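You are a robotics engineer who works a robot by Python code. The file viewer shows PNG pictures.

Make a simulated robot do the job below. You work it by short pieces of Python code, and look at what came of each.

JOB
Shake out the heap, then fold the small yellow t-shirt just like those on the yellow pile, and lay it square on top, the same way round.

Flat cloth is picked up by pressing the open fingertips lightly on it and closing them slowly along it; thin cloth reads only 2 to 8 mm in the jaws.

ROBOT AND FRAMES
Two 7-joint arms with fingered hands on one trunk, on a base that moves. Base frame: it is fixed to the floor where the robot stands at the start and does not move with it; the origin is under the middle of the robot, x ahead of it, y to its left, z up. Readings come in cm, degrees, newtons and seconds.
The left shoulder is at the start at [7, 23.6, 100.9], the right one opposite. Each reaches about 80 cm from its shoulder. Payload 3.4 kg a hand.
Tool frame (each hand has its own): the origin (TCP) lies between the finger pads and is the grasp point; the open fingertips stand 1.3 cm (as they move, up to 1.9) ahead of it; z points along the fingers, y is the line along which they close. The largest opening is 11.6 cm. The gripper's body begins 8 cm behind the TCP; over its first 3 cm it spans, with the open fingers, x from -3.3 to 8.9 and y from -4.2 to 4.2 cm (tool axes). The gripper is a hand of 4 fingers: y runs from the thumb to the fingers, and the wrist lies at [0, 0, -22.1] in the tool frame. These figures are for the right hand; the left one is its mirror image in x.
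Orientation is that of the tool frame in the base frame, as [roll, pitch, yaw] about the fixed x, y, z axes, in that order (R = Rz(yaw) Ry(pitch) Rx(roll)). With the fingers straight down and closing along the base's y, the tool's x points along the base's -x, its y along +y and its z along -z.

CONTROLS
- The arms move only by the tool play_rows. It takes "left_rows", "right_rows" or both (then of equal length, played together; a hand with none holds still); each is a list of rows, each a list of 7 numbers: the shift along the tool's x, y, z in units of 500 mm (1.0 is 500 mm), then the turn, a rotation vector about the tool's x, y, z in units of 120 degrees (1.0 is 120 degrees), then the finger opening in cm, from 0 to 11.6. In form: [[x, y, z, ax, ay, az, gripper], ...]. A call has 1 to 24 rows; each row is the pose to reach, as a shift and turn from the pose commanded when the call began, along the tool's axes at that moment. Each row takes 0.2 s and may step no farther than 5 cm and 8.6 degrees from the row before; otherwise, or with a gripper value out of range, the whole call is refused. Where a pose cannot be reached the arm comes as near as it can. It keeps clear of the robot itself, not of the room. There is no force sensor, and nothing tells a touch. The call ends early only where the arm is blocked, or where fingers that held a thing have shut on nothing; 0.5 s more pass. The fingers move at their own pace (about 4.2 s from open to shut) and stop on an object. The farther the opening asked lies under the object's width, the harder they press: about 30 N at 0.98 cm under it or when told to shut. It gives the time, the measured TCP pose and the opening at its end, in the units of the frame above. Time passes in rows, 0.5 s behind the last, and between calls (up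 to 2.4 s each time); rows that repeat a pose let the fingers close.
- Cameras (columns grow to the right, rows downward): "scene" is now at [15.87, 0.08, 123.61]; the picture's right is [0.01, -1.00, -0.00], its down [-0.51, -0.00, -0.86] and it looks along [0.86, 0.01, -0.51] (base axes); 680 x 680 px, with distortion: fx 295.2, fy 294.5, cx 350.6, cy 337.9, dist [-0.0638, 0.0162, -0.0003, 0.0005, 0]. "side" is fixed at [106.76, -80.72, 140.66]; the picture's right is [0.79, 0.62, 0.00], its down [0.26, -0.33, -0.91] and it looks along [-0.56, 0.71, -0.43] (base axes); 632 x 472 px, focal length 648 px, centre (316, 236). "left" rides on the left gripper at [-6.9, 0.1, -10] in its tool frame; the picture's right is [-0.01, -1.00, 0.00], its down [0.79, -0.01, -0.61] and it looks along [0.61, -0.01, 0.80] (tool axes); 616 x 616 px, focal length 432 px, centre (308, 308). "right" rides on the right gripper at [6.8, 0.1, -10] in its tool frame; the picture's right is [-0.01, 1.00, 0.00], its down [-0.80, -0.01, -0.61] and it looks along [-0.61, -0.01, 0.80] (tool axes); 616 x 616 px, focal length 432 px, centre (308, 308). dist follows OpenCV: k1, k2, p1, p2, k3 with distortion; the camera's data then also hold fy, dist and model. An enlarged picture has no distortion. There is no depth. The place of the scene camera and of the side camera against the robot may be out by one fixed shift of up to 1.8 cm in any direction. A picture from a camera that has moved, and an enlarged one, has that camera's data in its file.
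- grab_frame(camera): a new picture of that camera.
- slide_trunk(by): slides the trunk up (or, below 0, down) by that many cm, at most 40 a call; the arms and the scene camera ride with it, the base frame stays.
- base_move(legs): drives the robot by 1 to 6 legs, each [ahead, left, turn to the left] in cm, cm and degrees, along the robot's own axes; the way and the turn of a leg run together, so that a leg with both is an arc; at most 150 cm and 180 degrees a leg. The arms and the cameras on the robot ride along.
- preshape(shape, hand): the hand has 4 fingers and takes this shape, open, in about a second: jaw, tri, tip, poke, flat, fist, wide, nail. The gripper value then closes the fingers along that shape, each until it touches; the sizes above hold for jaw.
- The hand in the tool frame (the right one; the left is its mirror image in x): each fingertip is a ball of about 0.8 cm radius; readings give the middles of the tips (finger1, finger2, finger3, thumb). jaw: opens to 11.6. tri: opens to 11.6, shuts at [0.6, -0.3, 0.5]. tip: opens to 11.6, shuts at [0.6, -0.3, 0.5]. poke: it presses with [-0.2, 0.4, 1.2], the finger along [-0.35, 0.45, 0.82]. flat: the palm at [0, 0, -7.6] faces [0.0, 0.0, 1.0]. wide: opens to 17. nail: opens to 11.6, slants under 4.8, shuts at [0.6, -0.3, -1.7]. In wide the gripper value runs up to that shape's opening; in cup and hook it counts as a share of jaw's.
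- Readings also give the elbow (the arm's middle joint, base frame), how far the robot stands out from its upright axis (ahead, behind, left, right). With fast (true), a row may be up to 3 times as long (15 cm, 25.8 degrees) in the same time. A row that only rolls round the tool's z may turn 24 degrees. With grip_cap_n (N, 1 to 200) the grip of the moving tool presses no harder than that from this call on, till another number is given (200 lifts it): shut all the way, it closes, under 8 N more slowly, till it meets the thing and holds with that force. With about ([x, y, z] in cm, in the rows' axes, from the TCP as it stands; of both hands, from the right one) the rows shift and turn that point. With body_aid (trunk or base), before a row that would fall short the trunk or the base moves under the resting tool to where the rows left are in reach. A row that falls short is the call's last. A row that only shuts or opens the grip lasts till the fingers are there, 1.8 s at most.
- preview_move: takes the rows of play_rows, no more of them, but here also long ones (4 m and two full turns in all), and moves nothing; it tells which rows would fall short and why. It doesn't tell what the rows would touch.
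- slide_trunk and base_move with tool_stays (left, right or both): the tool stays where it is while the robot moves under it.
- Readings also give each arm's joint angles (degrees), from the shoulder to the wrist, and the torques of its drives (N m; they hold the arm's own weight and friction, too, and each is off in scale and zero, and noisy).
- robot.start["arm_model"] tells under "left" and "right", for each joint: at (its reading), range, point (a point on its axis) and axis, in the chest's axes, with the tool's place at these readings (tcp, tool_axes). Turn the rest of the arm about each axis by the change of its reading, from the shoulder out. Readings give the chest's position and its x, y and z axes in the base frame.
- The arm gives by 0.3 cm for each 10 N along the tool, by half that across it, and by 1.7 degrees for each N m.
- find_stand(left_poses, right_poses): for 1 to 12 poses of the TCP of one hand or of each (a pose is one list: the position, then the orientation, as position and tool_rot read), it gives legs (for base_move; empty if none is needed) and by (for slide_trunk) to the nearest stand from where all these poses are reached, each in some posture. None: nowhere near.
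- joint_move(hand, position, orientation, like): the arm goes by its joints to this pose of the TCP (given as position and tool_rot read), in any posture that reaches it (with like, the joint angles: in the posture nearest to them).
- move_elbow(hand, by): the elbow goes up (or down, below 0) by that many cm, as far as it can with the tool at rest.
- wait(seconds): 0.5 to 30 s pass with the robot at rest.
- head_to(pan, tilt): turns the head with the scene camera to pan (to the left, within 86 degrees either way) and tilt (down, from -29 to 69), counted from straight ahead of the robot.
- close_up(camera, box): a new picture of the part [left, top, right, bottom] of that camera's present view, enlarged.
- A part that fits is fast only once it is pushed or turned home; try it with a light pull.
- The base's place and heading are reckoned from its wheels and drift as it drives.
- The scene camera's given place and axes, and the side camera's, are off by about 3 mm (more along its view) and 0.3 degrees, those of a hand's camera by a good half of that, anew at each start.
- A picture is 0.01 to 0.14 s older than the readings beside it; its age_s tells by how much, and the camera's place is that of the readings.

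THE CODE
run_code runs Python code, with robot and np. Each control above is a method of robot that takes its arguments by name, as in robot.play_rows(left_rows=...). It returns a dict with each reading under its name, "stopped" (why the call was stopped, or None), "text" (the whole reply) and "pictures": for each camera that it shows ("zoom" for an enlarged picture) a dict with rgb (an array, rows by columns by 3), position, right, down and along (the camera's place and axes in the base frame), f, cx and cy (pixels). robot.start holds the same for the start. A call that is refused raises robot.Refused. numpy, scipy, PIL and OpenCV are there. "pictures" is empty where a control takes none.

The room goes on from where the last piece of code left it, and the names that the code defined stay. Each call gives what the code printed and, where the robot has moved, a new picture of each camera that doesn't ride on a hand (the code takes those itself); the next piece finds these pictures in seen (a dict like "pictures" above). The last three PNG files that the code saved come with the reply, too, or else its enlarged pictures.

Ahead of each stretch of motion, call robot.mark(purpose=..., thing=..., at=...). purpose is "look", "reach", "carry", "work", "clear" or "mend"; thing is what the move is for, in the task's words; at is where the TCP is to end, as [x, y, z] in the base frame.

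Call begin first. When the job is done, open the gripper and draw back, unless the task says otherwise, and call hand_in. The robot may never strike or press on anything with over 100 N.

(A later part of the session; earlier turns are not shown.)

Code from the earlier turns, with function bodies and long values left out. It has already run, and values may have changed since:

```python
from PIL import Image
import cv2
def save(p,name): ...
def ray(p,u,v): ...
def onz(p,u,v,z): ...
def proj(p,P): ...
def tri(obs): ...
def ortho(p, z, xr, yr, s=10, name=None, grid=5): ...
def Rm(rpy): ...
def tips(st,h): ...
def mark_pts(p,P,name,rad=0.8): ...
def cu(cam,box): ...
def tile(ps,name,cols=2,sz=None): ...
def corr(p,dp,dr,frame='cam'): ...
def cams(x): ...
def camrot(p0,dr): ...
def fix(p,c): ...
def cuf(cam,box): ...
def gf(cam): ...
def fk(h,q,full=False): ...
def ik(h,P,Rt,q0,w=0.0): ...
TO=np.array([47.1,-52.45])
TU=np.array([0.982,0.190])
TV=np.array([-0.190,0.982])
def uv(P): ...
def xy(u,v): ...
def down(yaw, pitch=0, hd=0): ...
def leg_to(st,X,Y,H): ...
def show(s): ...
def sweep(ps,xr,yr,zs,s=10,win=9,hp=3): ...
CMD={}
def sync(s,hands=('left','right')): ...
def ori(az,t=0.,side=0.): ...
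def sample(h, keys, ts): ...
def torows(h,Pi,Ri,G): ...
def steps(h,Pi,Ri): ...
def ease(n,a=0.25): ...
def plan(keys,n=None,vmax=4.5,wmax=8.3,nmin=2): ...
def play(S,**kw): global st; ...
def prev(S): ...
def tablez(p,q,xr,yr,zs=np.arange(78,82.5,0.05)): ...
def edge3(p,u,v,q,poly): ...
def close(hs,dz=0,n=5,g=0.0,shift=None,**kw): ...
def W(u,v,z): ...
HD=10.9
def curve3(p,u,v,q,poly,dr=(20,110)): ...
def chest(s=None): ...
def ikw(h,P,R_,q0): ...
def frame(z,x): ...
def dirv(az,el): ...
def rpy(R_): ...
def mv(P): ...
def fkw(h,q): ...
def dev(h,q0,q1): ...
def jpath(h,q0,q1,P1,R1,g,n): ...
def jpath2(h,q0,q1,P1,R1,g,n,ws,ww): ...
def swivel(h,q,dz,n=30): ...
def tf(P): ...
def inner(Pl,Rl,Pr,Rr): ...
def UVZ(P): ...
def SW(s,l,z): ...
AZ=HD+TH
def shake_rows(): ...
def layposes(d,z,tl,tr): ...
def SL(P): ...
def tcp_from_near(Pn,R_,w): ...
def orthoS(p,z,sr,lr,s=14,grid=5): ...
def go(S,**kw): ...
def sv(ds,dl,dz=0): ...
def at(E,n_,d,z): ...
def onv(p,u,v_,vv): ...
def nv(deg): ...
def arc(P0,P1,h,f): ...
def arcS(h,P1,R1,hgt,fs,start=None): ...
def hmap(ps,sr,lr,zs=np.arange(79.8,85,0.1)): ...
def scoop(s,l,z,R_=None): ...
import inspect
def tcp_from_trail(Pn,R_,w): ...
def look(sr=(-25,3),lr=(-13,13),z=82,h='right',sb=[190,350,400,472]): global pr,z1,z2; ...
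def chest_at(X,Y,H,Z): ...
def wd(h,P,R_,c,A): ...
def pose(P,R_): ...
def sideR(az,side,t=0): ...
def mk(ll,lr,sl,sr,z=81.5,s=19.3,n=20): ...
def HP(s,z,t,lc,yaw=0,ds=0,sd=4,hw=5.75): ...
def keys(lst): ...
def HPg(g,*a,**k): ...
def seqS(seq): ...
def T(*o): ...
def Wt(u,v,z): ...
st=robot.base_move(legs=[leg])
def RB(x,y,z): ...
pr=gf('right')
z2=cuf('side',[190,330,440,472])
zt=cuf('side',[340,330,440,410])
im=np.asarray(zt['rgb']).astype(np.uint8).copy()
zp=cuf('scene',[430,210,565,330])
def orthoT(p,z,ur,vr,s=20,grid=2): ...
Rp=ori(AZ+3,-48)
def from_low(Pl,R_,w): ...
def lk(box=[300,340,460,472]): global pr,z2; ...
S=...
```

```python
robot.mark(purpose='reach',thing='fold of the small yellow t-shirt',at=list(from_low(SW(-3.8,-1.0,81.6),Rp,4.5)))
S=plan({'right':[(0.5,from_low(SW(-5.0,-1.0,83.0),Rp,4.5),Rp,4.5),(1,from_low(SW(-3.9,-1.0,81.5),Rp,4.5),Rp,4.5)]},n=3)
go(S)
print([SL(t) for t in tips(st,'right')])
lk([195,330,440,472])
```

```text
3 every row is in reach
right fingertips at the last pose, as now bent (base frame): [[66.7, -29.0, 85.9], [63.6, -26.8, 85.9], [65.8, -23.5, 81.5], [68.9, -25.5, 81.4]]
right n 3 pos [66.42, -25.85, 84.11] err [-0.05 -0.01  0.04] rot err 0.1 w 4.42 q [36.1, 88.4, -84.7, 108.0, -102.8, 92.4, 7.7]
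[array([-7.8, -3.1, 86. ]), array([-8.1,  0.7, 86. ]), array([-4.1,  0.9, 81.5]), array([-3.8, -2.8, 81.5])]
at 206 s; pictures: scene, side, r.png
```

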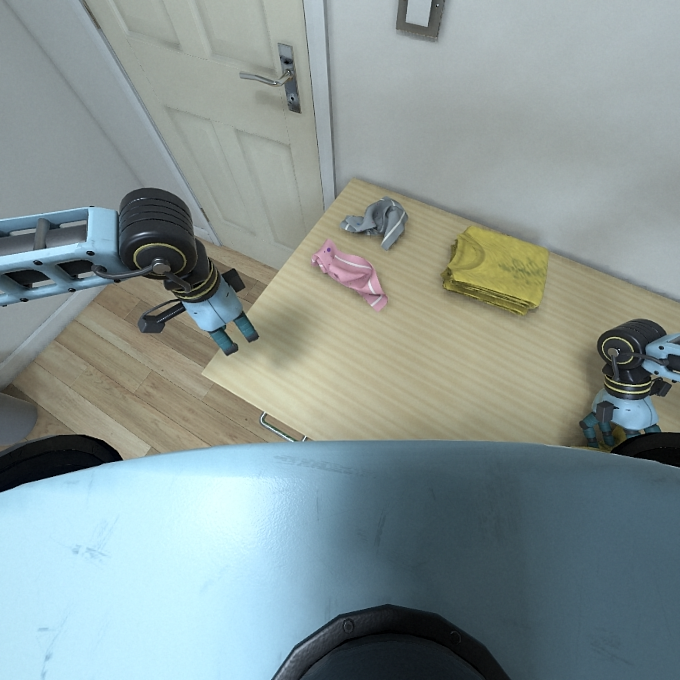

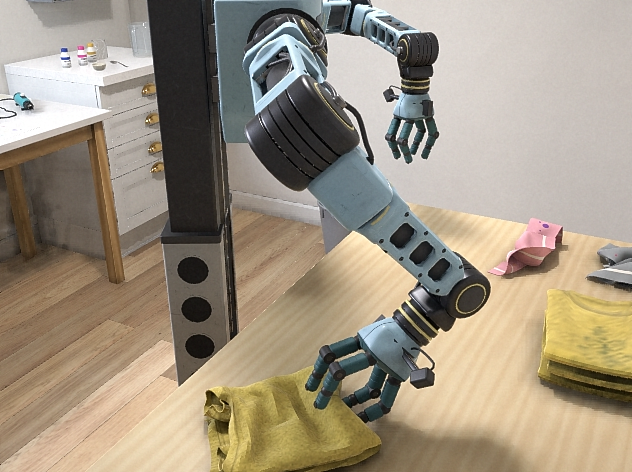

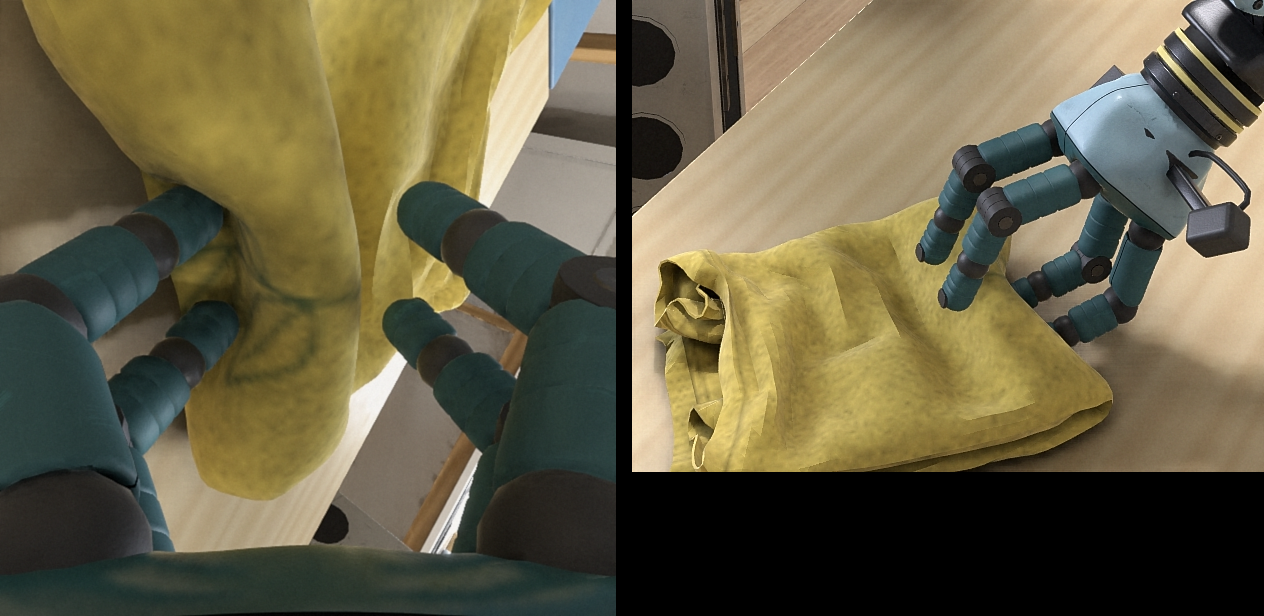

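```python
robot.mark(purpose='reach',thing='fold of the small yellow t-shirt',at=list(from_low(SW(-0.7,-1.0,81.1),Rp,1.2)))
S=plan({'right':[(0.6,from_low(SW(-1.5,-1.0,81.1),Rp,3.8),Rp,3.6),(1,from_low(SW(-0.6,-1.0,81.0),Rp,3.0),Rp,3.0)]},n=5)
go(S)
print([SL(t) for t in tips(st,'right')])
lk([195,330,440,472])
```

```text
5 every row is in reach
right fingertips at the last pose, as now bent (base frame): [[69.0, -25.9, 84.9], [65.9, -23.8, 84.9], [68.1, -20.4, 80.4], [71.2, -22.5, 80.4]]
right n 5 pos [68.73, -22.81, 83.01] err [-0.01 -0.02 -0.  ] rot err 0.1 w 1.45 q [37.8, 81.2, -82.6, 101.3, -102.5, 96.2, 7.4]
[array([-2.8, -3. , 83.7]), array([-3.1,  0.7, 83.7]), array([-1.3,  0.9, 81.8]), array([-1.1, -2.8, 81.7])]
at 208 s; pictures: scene, side, r.png
```

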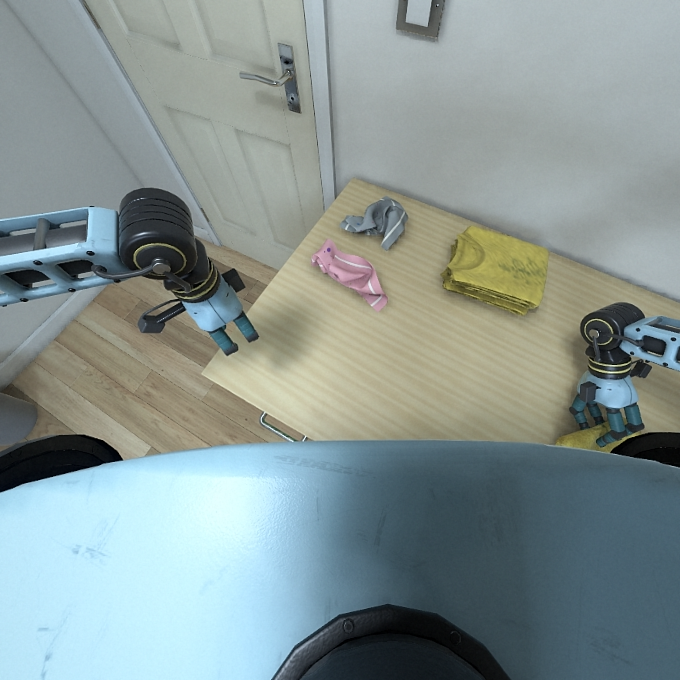

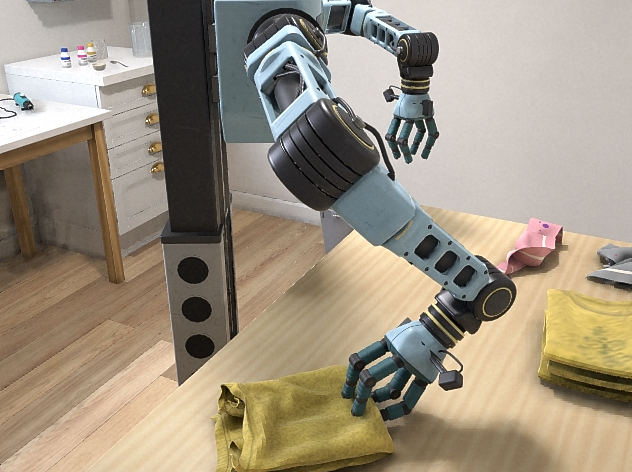

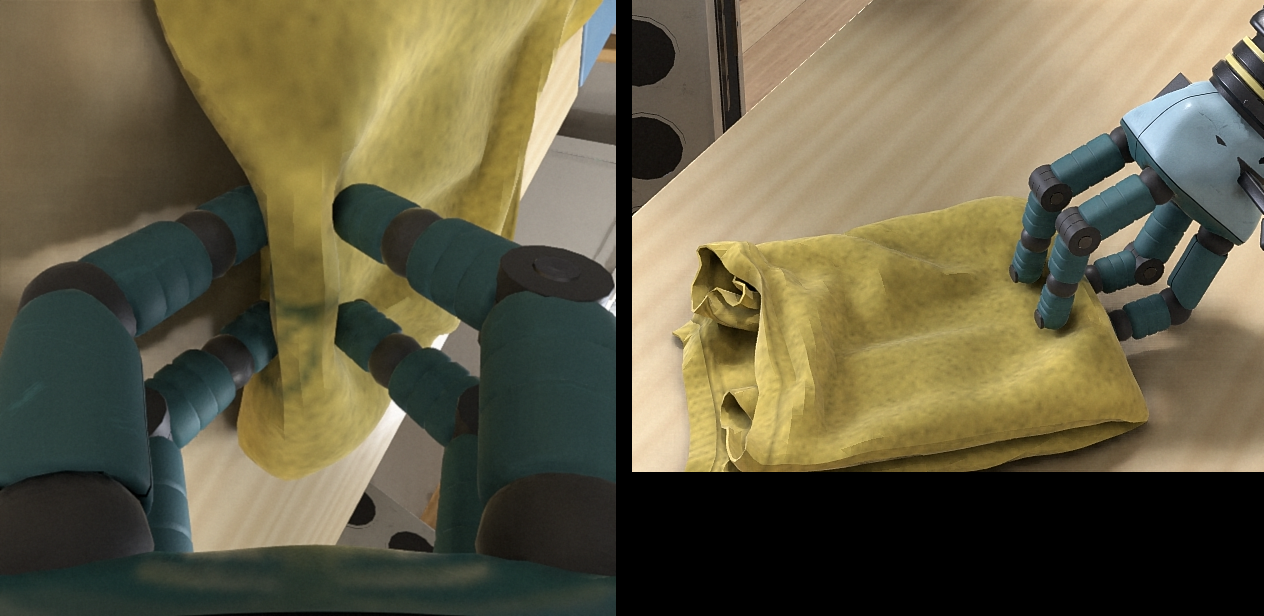

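```python
robot.mark(purpose='carry',thing='folded small yellow t-shirt',at=list(W(30,52,108)))
P0,R0_,_=CMD['right']
play({'right':(np.array([P0+[0,0,0.1],P0+[0,0,0.2],P0+[0,0,0.3]]),np.array([R0_]*3),np.array([0,0,0.]))})
S=plan({'right':[(0.25,SW(-1.5,-0.8,91),ori(AZ+3,-34),0),(0.6,SW(5,1.5,103),ori(AZ+6,-12),0),(1,W(31,46,108.5),ori(AZ+25,0),0)]},vmax=3.0)
go(S)
pr=gf('right'); z2=cuf('side',[330,130,632,400]); z1=cuf('scene',[440,170,680,420])
tile([pr,z2],'r.png',2); save(z1,'z1.png')
```

```text
right n 3 pos [68.7, -22.85, 83.25] err [-0.04 -0.06 -0.06] rot err 0.1 w 1.16 q [37.9, 81.6, -82.5, 101.8, -102.4, 96.4, 7.4]
20 every row is in reach
right fingertips at the last pose, as now bent (base frame): [[70.5, -2.7, 108.2], [66.8, -2.0, 108.2], [67.1, -0.3, 108.2], [70.8, -0.9, 108.3]]
right n 20 pos [68.79, -1.43, 108.52] err [-0.01 -0.04  0.02] rot err 0.3 w 1.12 q [65.8, 93.6, -50.0, 140.2, -77.0, 99.0, 9.1]
at 214 s; pictures: scene, side, r.png, z1.png
```

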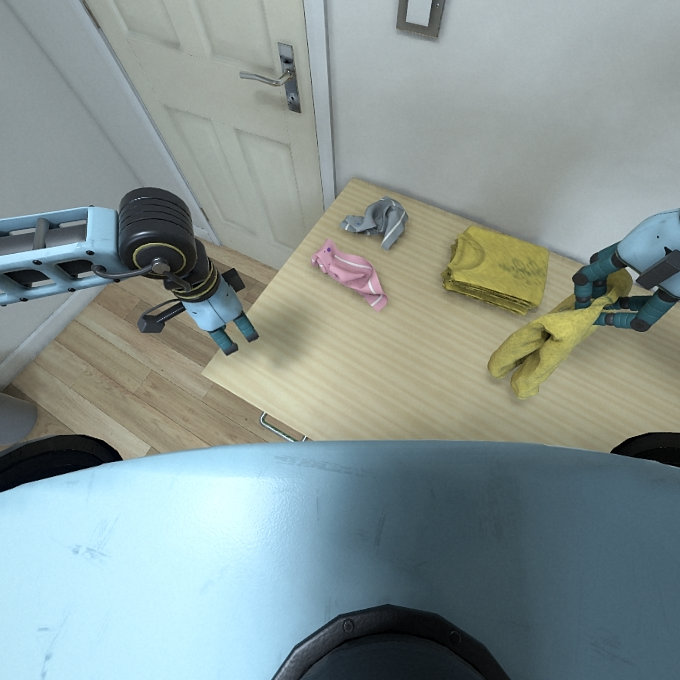

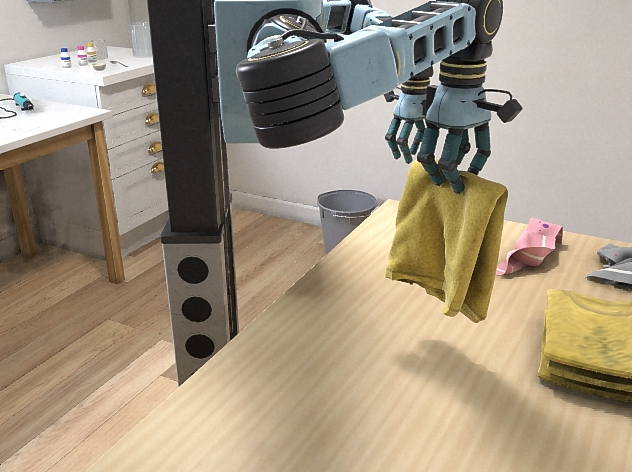

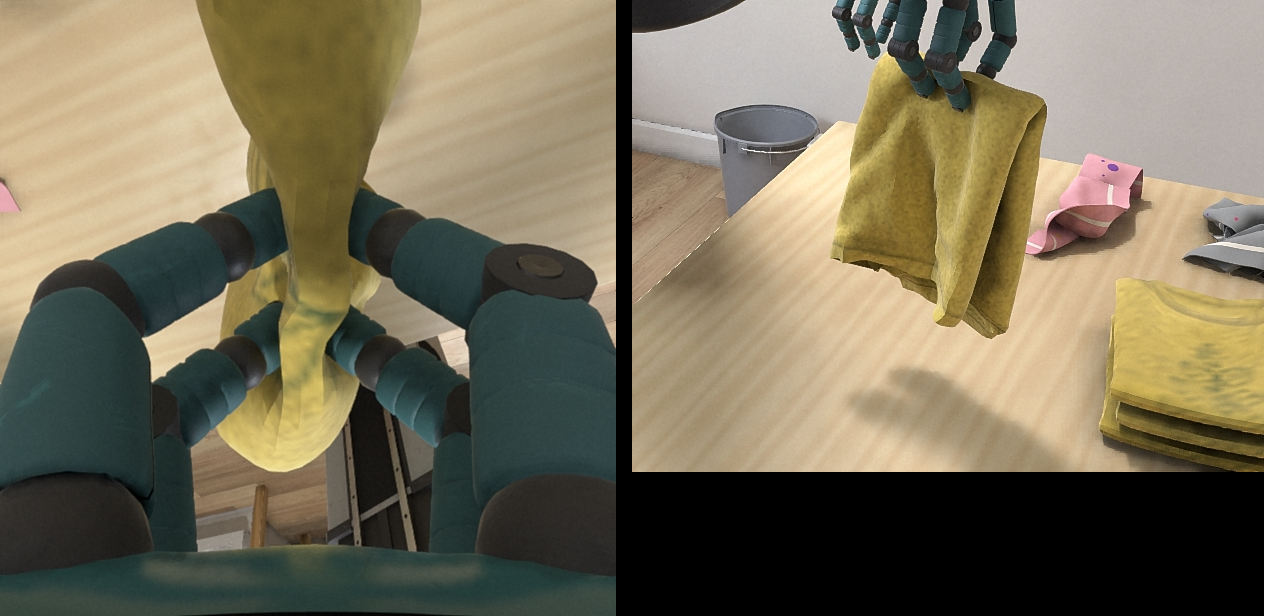

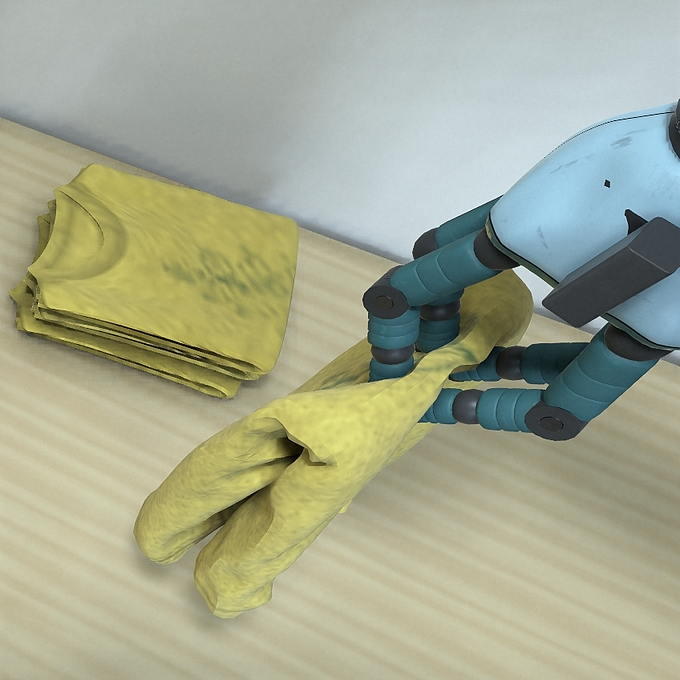

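```python
P=np.array(st['right_position']);R_=Rm(st['right_tool_rot'])
def onplane(p,u,v,P0,n):
    o,d=ray(p,u,v); return o+d*((P0-o)@n)/(d@n)
def TL(X): return (R_.T@(X-P)).round(1)
zz=cuf('side',[375,160,520,330]); save(zz,'r.png')
X,e=tri([(z1,222,615),(z2,199,260)]); print('hem near',TL(X),e)
for nm,px in (('hem far',(310,324)),('collar far',(371,336)),('fold far',(412,103))):
    for xo in (7.5,8.5): print(nm,xo,TL(onplane(z2,*px,P+xo*R_[:,0],R_[:,0])))
for nm,px in (('hem near',(222,615)),('collar near',(150,562))):
    for xo in (-7.5,-8.5): print(nm,xo,TL(onplane(z1,*px,P+xo*R_[:,0],R_[:,0])))
```

```text
hem near [-7.5  4.5 17. ] [0.43, 0.43]
hem far 7.5 [ 7.5  8.3 15. ]
hem far 8.5 [ 8.5  9.6 14. ]
collar far 7.5 [ 7.5  0.1 19.5]
collar far 8.5 [ 8.5  1.6 18.4]
fold far 7.5 [ 7.5 -1.5 -0.6]
fold far 8.5 [ 8.5 -0.  -1.3]
hem near -7.5 [-7.5  4.1 16.5]
hem near -8.5 [-8.5  3.8 14.8]
collar near -7.5 [-7.5 -0.9 17.9]
collar near -8.5 [-8.5 -1.1 16.2]
at 216 s; pictures: r.png
```

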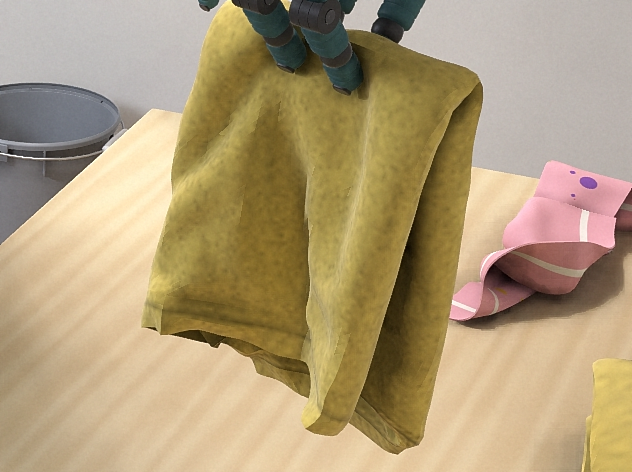

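```python
LA=96.8+HD   # azimuth of the collar direction
ec=np.array([np.cos(np.radians(LA)),np.sin(np.radians(LA)),0]); el=np.array([-ec[1],ec[0],0])
E=W(32,38.5,0)
def LP_(d,z,E=E,lat=0): return E+d*ec+lat*el+np.array([0,0,z])
robot.mark(purpose='carry',thing='folded small yellow t-shirt',at=list(LP_(0,83.2)))
S1=plan({'right':[(1,LP_(25,106.5),ori(LA,12),0)]},vmax=2.5)
K=[(0.25,LP_(25,106.5),ori(LA,12),0),(0.4,LP_(21,101),ori(LA,25),0),(0.55,LP_(15,95),ori(LA,35),0),(0.7,LP_(8,89),ori(LA,42),0),(0.9,LP_(2,84.5),ori(LA,47),0),(1,LP_(0,83.2),ori(LA,47),0)]
prev(plan({'right':K},n=24))
go(S1)
S=plan({'right':[(0.45,LP_(21,101),ori(LA,25),0),(1,LP_(15,95),ori(LA,35),0)]},n=8)
go(S)
pr=gf('right'); z2=cuf('side',[360,180,600,400]); z1=cuf('scene',[400,230,640,440])
tile([pr,z2],'r.png',2); save(z1,'z1.png')
```

```text
24 every row is in reach
right fingertips at the last pose, as now bent (base frame): [[73.2, -8.4, 82.3], [69.5, -9.6, 82.5], [69.2, -8.4, 83.6], [72.9, -7.5, 83.7]]
10 every row is in reach
right fingertips at the last pose, as now bent (base frame): [[65.6, 15.0, 106.0], [62.0, 13.9, 106.1], [61.5, 15.5, 106.4], [65.2, 16.5, 106.6]]
right n 10 pos [63.53, 15.23, 106.55] err [-0.08 -0.02  0.05] rot err 0.1 w 1.12 q [68.1, 57.6, -57.7, 132.7, -90.3, 95.6, 2.8]
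8 every row is in reach
right fingertips at the last pose, as now bent (base frame): [[68.6, 5.7, 94.2], [65.0, 4.5, 94.4], [64.6, 5.9, 95.3], [68.2, 6.9, 95.4]]
right n 8 pos [66.63, 5.65, 95.02] err [-0.02 -0.08  0.02] rot err 0.2 w 1.12 q [40.4, 102.1, -68.7, 136.7, -76.5, 36.2, -47.5]
at 222 s; pictures: scene, side, r.png, z1.png
```

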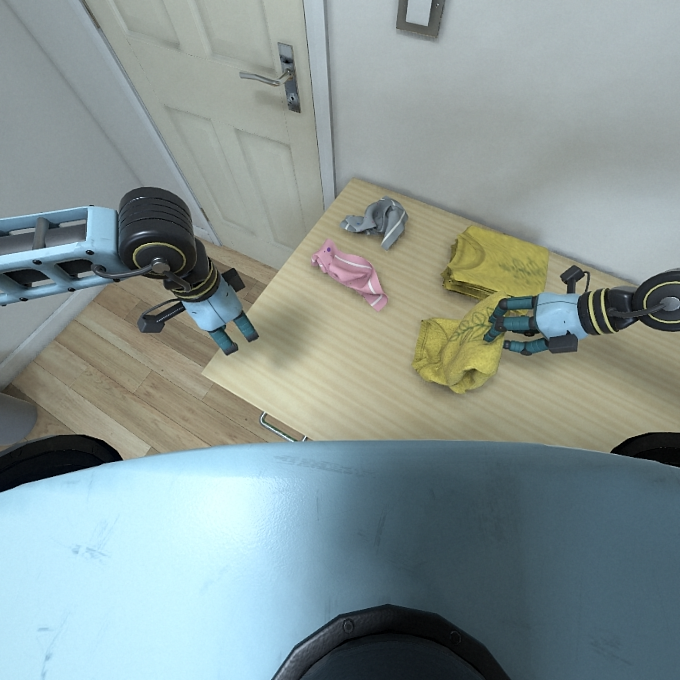

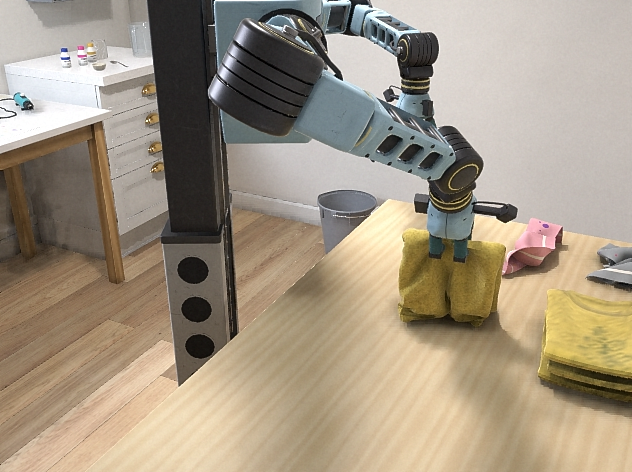

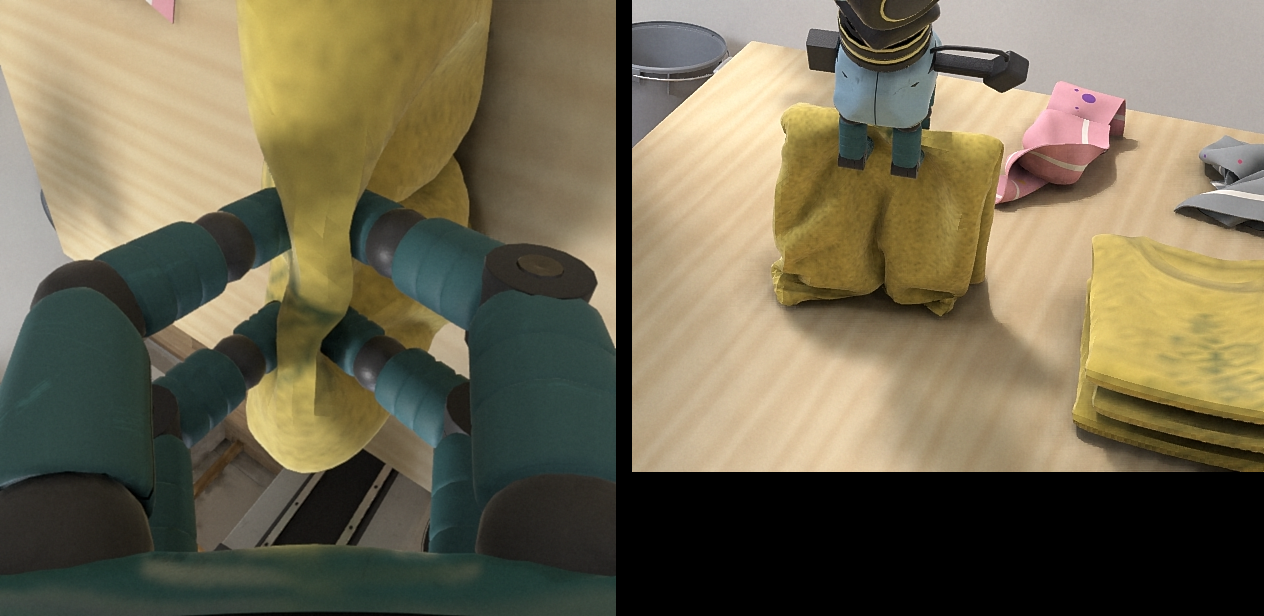

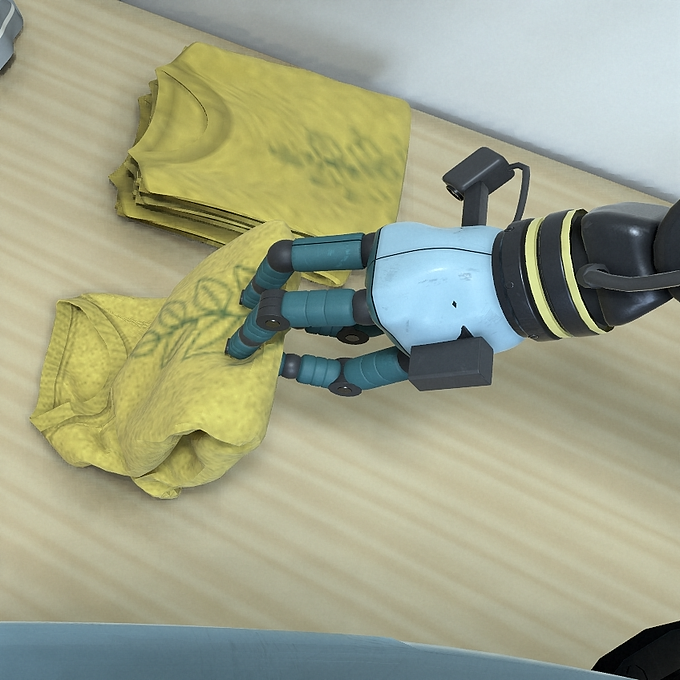

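```python
S=plan({'right':[(0.45,LP_(9.5,93.5),ori(LA,40),0),(1,LP_(4,88.5),ori(LA,45),0)]},n=8)
go(S)
pr=gf('right'); z2=cuf('side',[340,230,560,420]); z1=cuf('scene',[400,250,640,440])
tile([pr,z2],'r.png',2); save(z1,'z1.png')
```

```text
8 every row is in reach
right fingertips at the last pose, as now bent (base frame): [[71.9, -4.7, 87.6], [68.3, -5.8, 87.8], [67.9, -4.6, 88.9], [71.6, -3.7, 89.0]]
right n 8 pos [69.99, -4.81, 88.53] err [-0.   -0.06  0.03] rot err 0.3 w 1.12 q [50.1, 106.3, -98.0, 115.3, -31.2, 37.9, -112.5]
at 227 s; pictures: scene, side, r.png, z1.png
```

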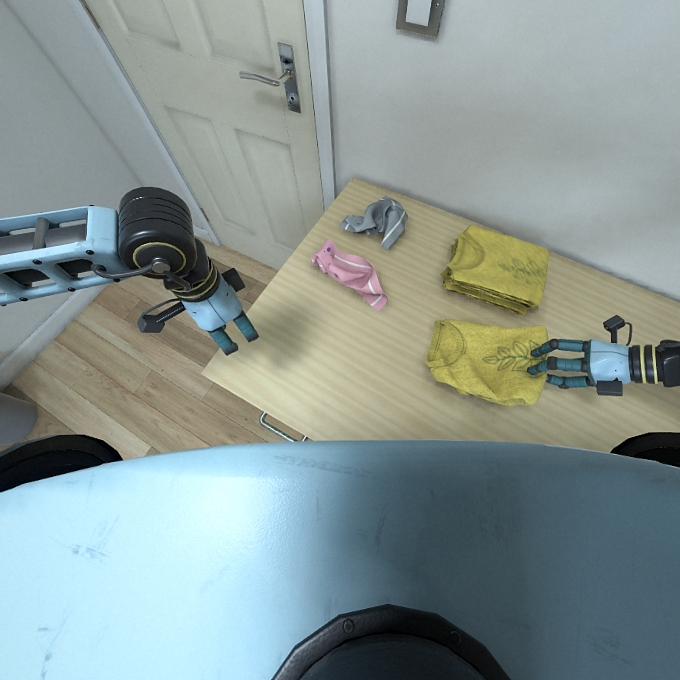

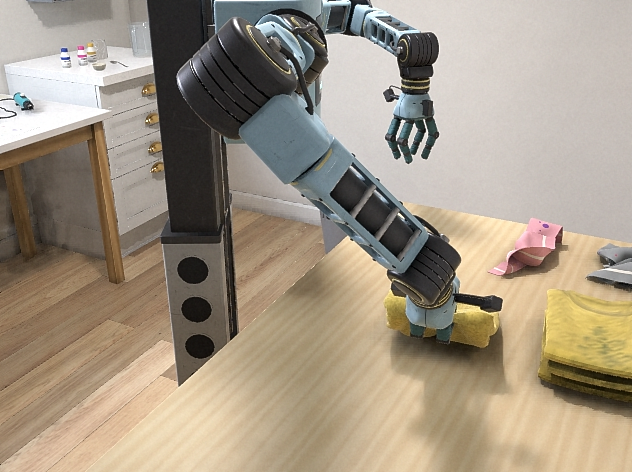

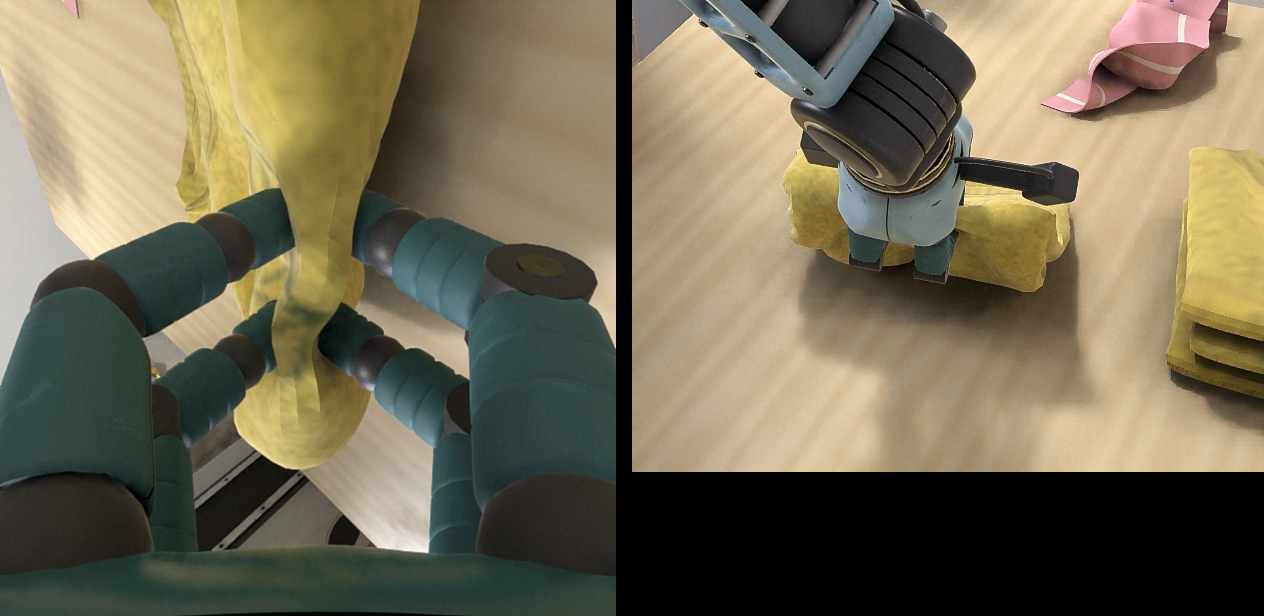

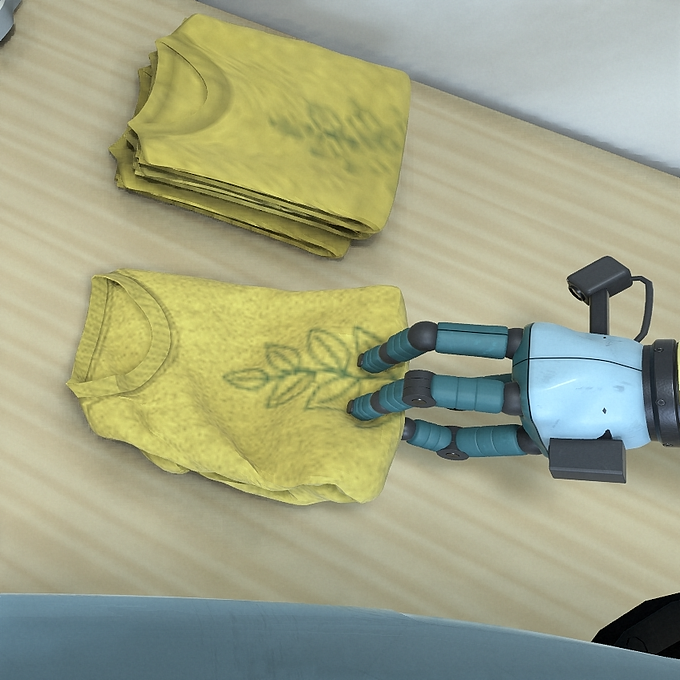

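```python
Re=ori(LA,45)
S=plan({'right':[(0.6,LP_(0,85),Re,0),(1,LP_(-2,83.2),Re,0)]},n=5)
go(S)
robot.mark(purpose='clear',thing='folded small yellow t-shirt',at=list(LP_(-6,89)))
Ps=np.array([LP_(-2,83.3),LP_(-2.1,83.5),LP_(-2.6,83.8),LP_(-3.6,84.1),LP_(-5,84.6),LP_(-6.2,85.8),LP_(-6.5,87.5),LP_(-6,89)])
Rs_=np.array([Re,Re,Re,Re,ori(LA,42),ori(LA,37),ori(LA,31),ori(LA,25)])
go({'right':(Ps,Rs_,np.array([2.2,3,3.6,4,4,4,4,4.]))})
pr=gf('right'); z2=cuf('side',[340,250,560,420]); z1=cuf('scene',[410,290,590,430])
tile([pr,z2],'r.png',2); save(z1,'z1.png')
Image.fromarray(orthoT(z1,82.5,(16,46),(32,68),s=22)).save('o.png')
```

```text
5 every row is in reach
right fingertips at the last pose, as now bent (base frame): [[73.8, -10.4, 82.3], [70.1, -11.5, 82.5], [69.8, -10.3, 83.6], [73.4, -9.4, 83.7]]
right n 5 pos [71.77, -10.5, 83.2] err [-0.05 -0.03  0.  ] rot err 0.1 w 1.12 q [51.6, 99.8, -108.5, 98.5, -17.8, 43.9, -131.8]
8 every row is in reach
right fingertips at the last pose, as now bent (base frame): [[75.1, -14.4, 88.3], [71.4, -15.5, 88.5], [71.0, -14.0, 89.1], [74.6, -13.0, 89.2]]
right n 8 pos [73.06, -14.35, 88.99] err [ 0.03 -0.07 -0.01] rot err 0.3 w 3.93 q [42.2, 115.6, -87.9, 115.9, -52.2, 40.4, -96.5]
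at 231 s; pictures: scene, side, r.png, z1.png, o.png
```

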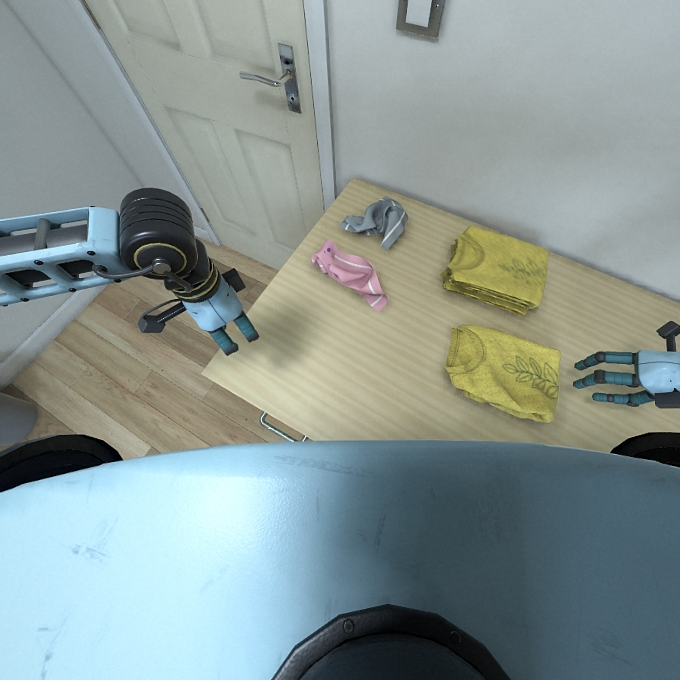

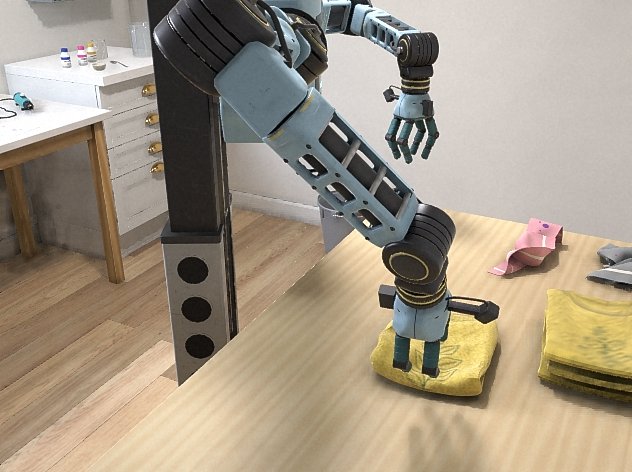

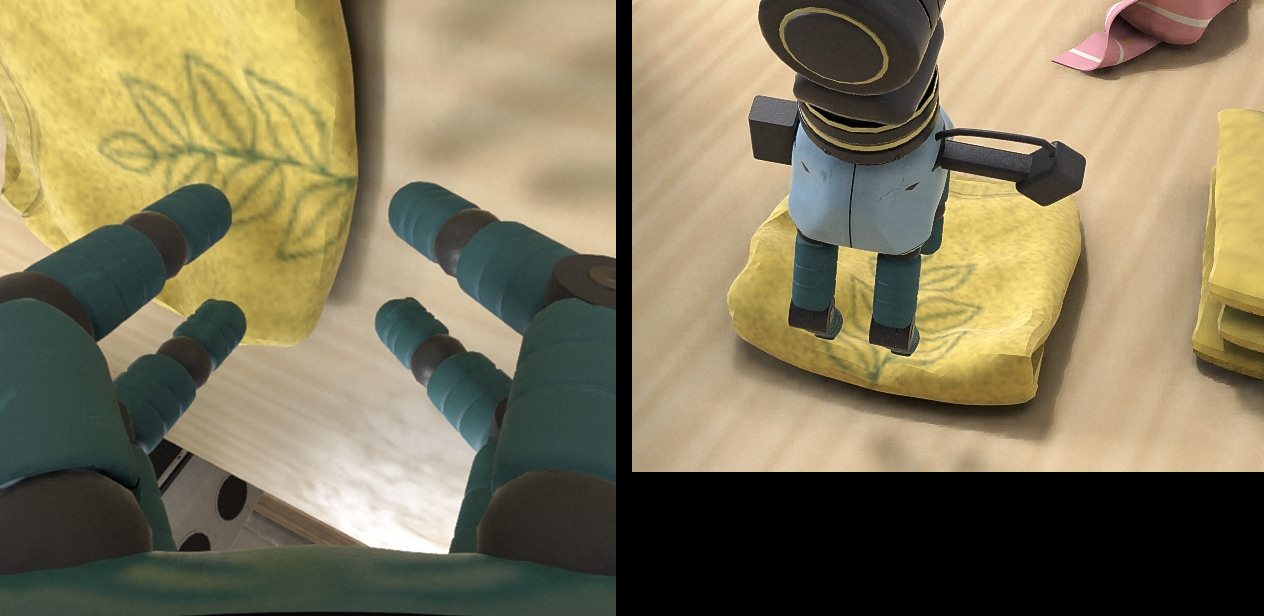

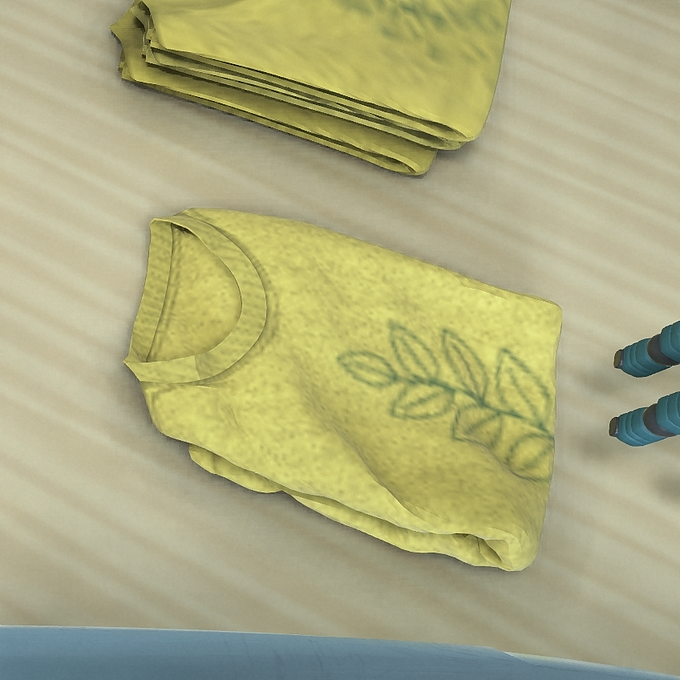

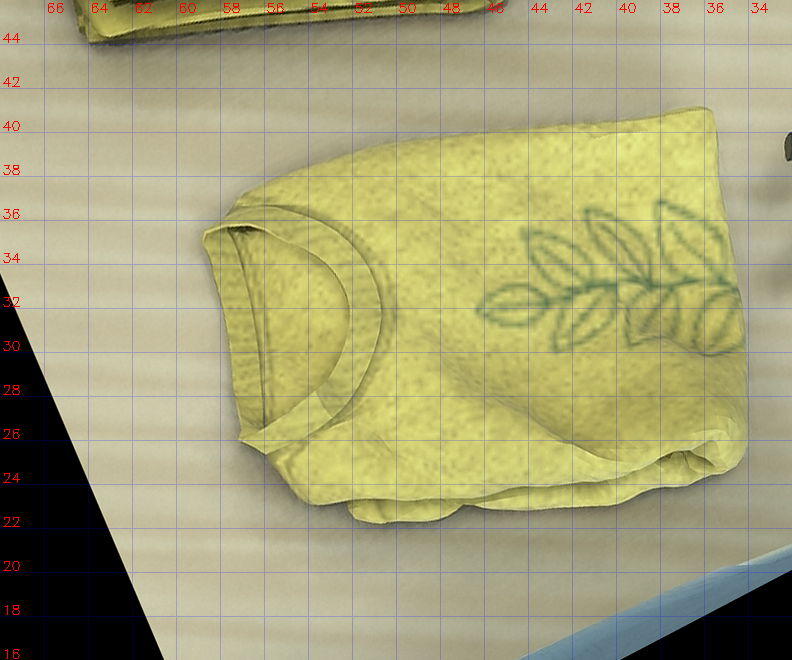

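```python
za=cuf('scene',[440,355,570,430]); zb=cuf('side',[365,310,510,410])
save(za,'z1.png'); save(zb,'r.png')
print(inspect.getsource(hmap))
def TU_(*o):
    X,e=tri(o); return UVZ(X),e
print('print top',TU_((z1,338,362),(pr,98,146)))
print('leaf1',TU_((z1,392,322),(pr,122,73)),'leaf2',TU_((z1,443,329),(pr,187,54)),'leaf3',TU_((z1,499,349),(pr,247,68)))
print('stem',TU_((z1,420,383),(pr,192,150)),TU_((z1,480,404),(pr,250,158)))
print('near leaf',TU_((z1,511,473),(pr,279,259)))
```

```text
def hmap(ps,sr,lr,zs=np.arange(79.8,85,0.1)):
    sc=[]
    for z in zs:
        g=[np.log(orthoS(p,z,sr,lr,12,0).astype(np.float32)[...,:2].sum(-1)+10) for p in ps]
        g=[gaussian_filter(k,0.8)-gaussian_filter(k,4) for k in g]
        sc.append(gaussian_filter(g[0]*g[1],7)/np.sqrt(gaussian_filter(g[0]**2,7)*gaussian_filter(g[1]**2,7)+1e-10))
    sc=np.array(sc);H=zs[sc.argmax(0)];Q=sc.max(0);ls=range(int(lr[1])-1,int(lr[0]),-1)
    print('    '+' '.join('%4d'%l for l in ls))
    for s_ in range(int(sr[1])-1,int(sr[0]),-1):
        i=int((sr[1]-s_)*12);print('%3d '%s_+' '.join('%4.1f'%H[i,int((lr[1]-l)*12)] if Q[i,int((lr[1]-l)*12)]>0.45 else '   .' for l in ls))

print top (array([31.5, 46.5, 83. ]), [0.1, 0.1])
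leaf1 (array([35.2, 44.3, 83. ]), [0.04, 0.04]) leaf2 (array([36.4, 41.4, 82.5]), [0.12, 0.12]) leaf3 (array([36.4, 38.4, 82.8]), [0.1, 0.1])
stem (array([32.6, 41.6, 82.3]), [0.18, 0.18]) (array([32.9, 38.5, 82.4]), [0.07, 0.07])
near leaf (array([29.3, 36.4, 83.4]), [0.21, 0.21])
at 231 s; pictures: z1.png, r.png
```

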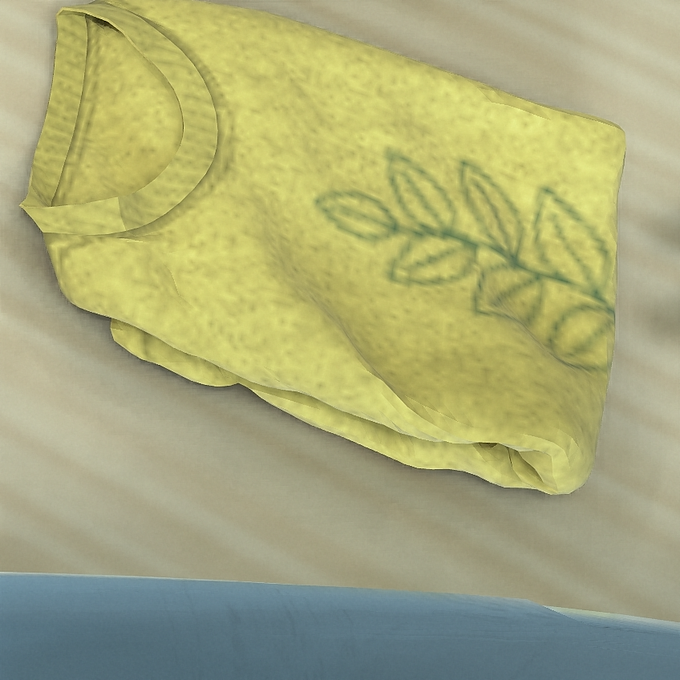

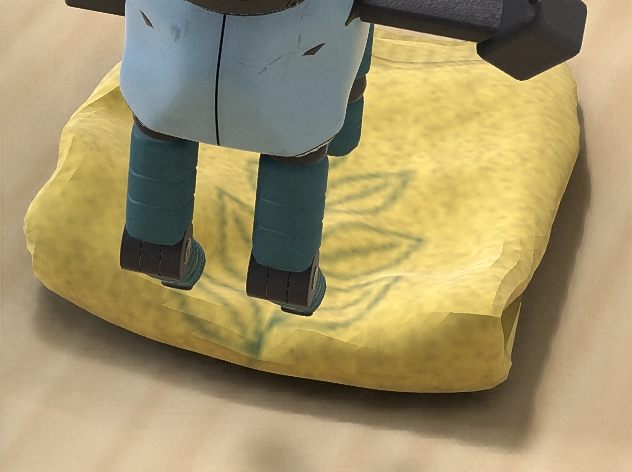

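```python
for z in (81.0,81.5,82): print(z,UVZ(onz(pr,356,180,z)),UVZ(onz(pr,345,255,z)),UVZ(onz(pr,352,90,z)))
PAZ=95.4+HD
A0=W(32.8,34.8,0); e2=np.array([np.cos(np.radians(PAZ)),np.sin(np.radians(PAZ)),0])
Rq=ori(PAZ,18)
def from_out(Pl,R_,w): return Pl-(w/2+0.8)*R_[:,1]-0.45*R_[:,2]
print(Rq[:,1]@e2,Rq[2,1])
Pq=from_out(A0-0.5*e2+[0,0,81.15],Rq,5.0); print(UVZ(Pq))
robot.mark(purpose='reach',thing='fold of the small yellow t-shirt',at=list(Pq))
S=plan({'right':[(0.55,Pq+[0,0,3.2]-1.0*e2,Rq,5.0),(1,Pq,Rq,5.0)]},n=8)
go(S)
print([UVZ(t) for t in tips(st,'right')])
pr=gf('right'); z1=cuf('scene',[440,310,620,430]); tile([pr,z1],'r.png',2)
```

```text
81.0 [32.6 34.1 81. ] [28.9 33.9 81. ] [36.  34.8 81. ]
81.5 [32.8 33.9 81.5] [29.2 33.8 81.5] [36.1 34.7 81.5]
82 [33.1 33.8 82. ] [29.5 33.7 82. ] [36.2 34.5 82. ]
-0.9510565162951535 -0.30901699437494734
[32.6 37.3 82.6]
8 every row is in reach
right fingertips at the last pose, as now bent (base frame): [[74.5, -11.6, 81.2], [70.9, -12.7, 81.2], [69.4, -7.6, 83.0], [73.0, -6.5, 83.0]]
right n 8 pos [71.97, -9.66, 82.64] err [-0.03 -0.01  0.04] rot err 0.1 w 4.92 q [29.0, 102.3, -78.9, 117.7, -81.2, 30.9, -63.8]
[array([34.7, 34.5, 81.1]), array([30.9, 34.2, 81.1]), array([30.3, 40.4, 83.1]), array([34.1, 40.8, 83.2])]
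at 234 s; pictures: scene, side, r.png
```

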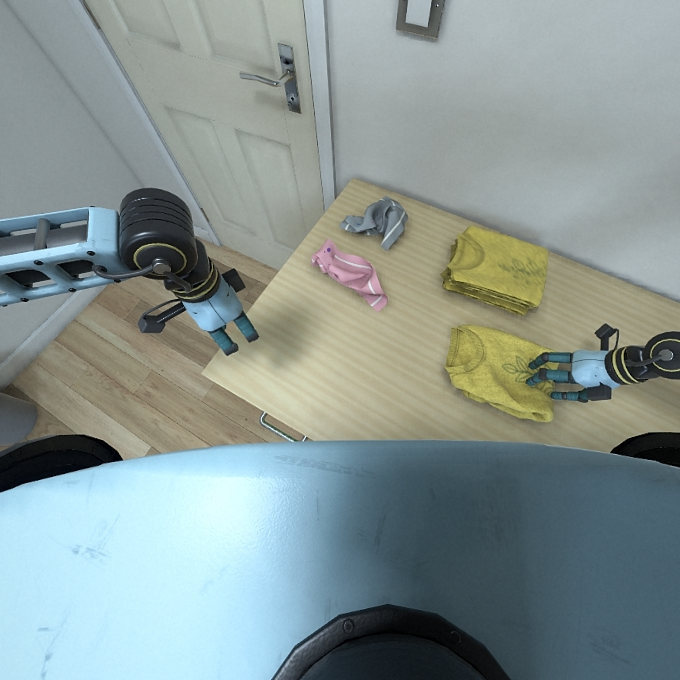

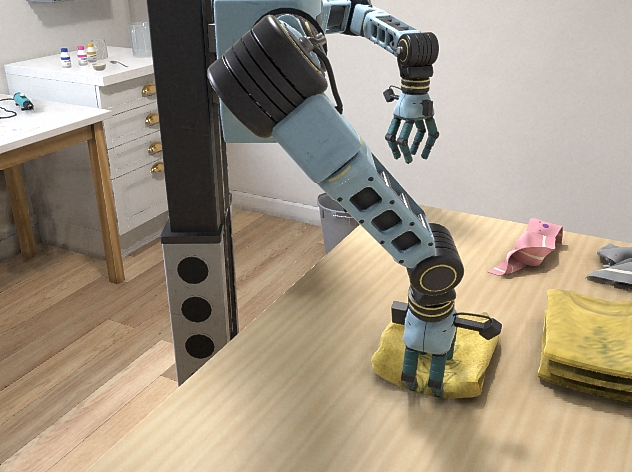

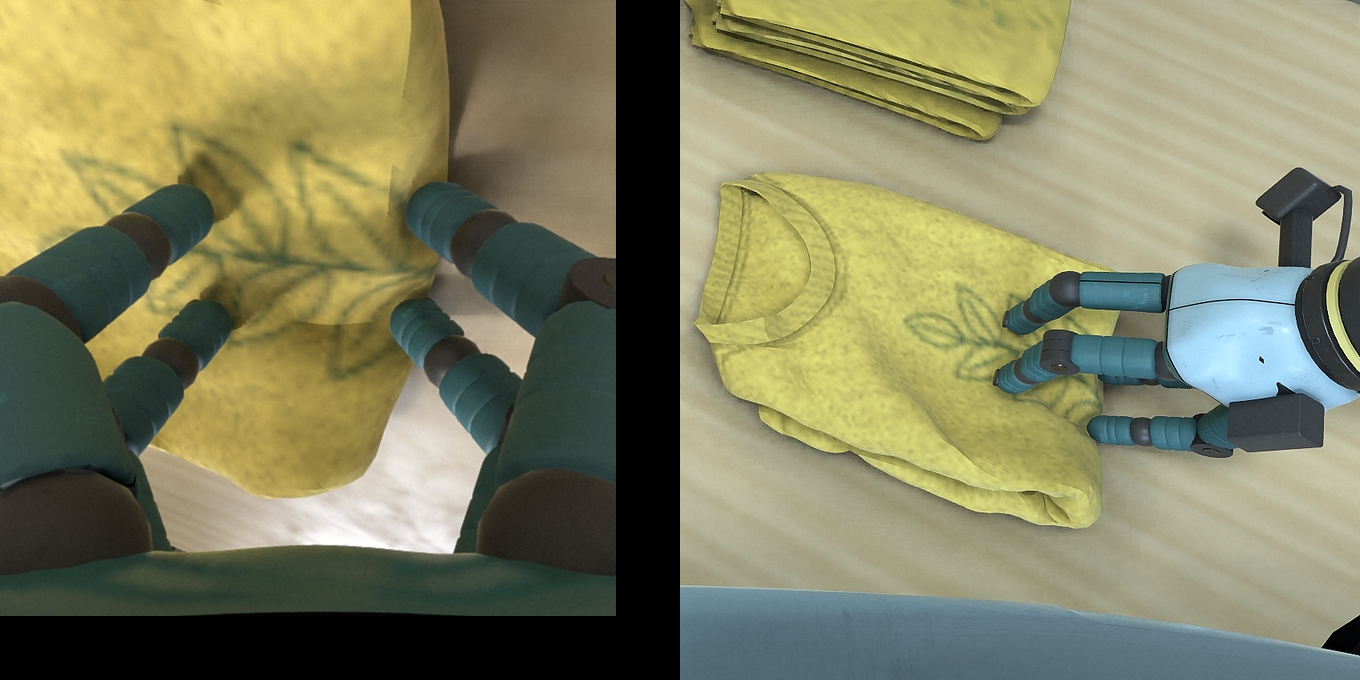

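```python
Rq2=ori(PAZ,15)
Pq2=from_out(A0-1.95*e2+[0,0,81.1],Rq2,6.2); print(UVZ(Pq2))
go({'right':(np.array([(Pq+Pq2)/2,Pq2,Pq2]),np.array([ori(PAZ,16.5),Rq2,Rq2]),np.array([5.7,6.2,6.2]))})
print([UVZ(t) for t in tips(st,'right')])
pa=gf('right')
close(['right'],dz=0.1,n=10,shift={'right':-0.8*e2})
print([UVZ(t) for t in tips(st,'right')])
pr=gf('right'); z1=cuf('scene',[440,310,620,430]); tile([pa,pr],'r.png',2); save(z1,'z1.png')
```

```text
[32.7 36.5 82.5]
3 every row is in reach
right fingertips at the last pose, as now bent (base frame): [[74.9, -12.9, 81.2], [71.3, -14.0, 81.2], [69.5, -7.8, 82.9], [73.1, -6.8, 82.9]]
right n 3 pos [72.23, -10.44, 82.53] err [ 0.01 -0.03 -0.01] rot err 0.1 w 6.17 q [28.2, 102.5, -77.8, 118.4, -86.9, 32.3, -58.5]
[array([34.9, 33.1, 81. ]), array([31.1, 32.7, 81. ]), array([30.4, 40.1, 83. ]), array([34.1, 40.5, 83. ])]
right n 11 pos [72.37, -11.21, 82.64] err [-0.07 -0.03 -0.  ] rot err 0.1 w 1.35 q [28.2, 103.4, -78.3, 117.9, -84.7, 31.9, -61.2]
[array([34.6, 35.2, 82.3]), array([30.8, 34.8, 82.2]), array([30.7, 36.4, 82.7]), array([34.5, 37. , 82.6])]
at 242 s; pictures: scene, side, r.png, z1.png
```

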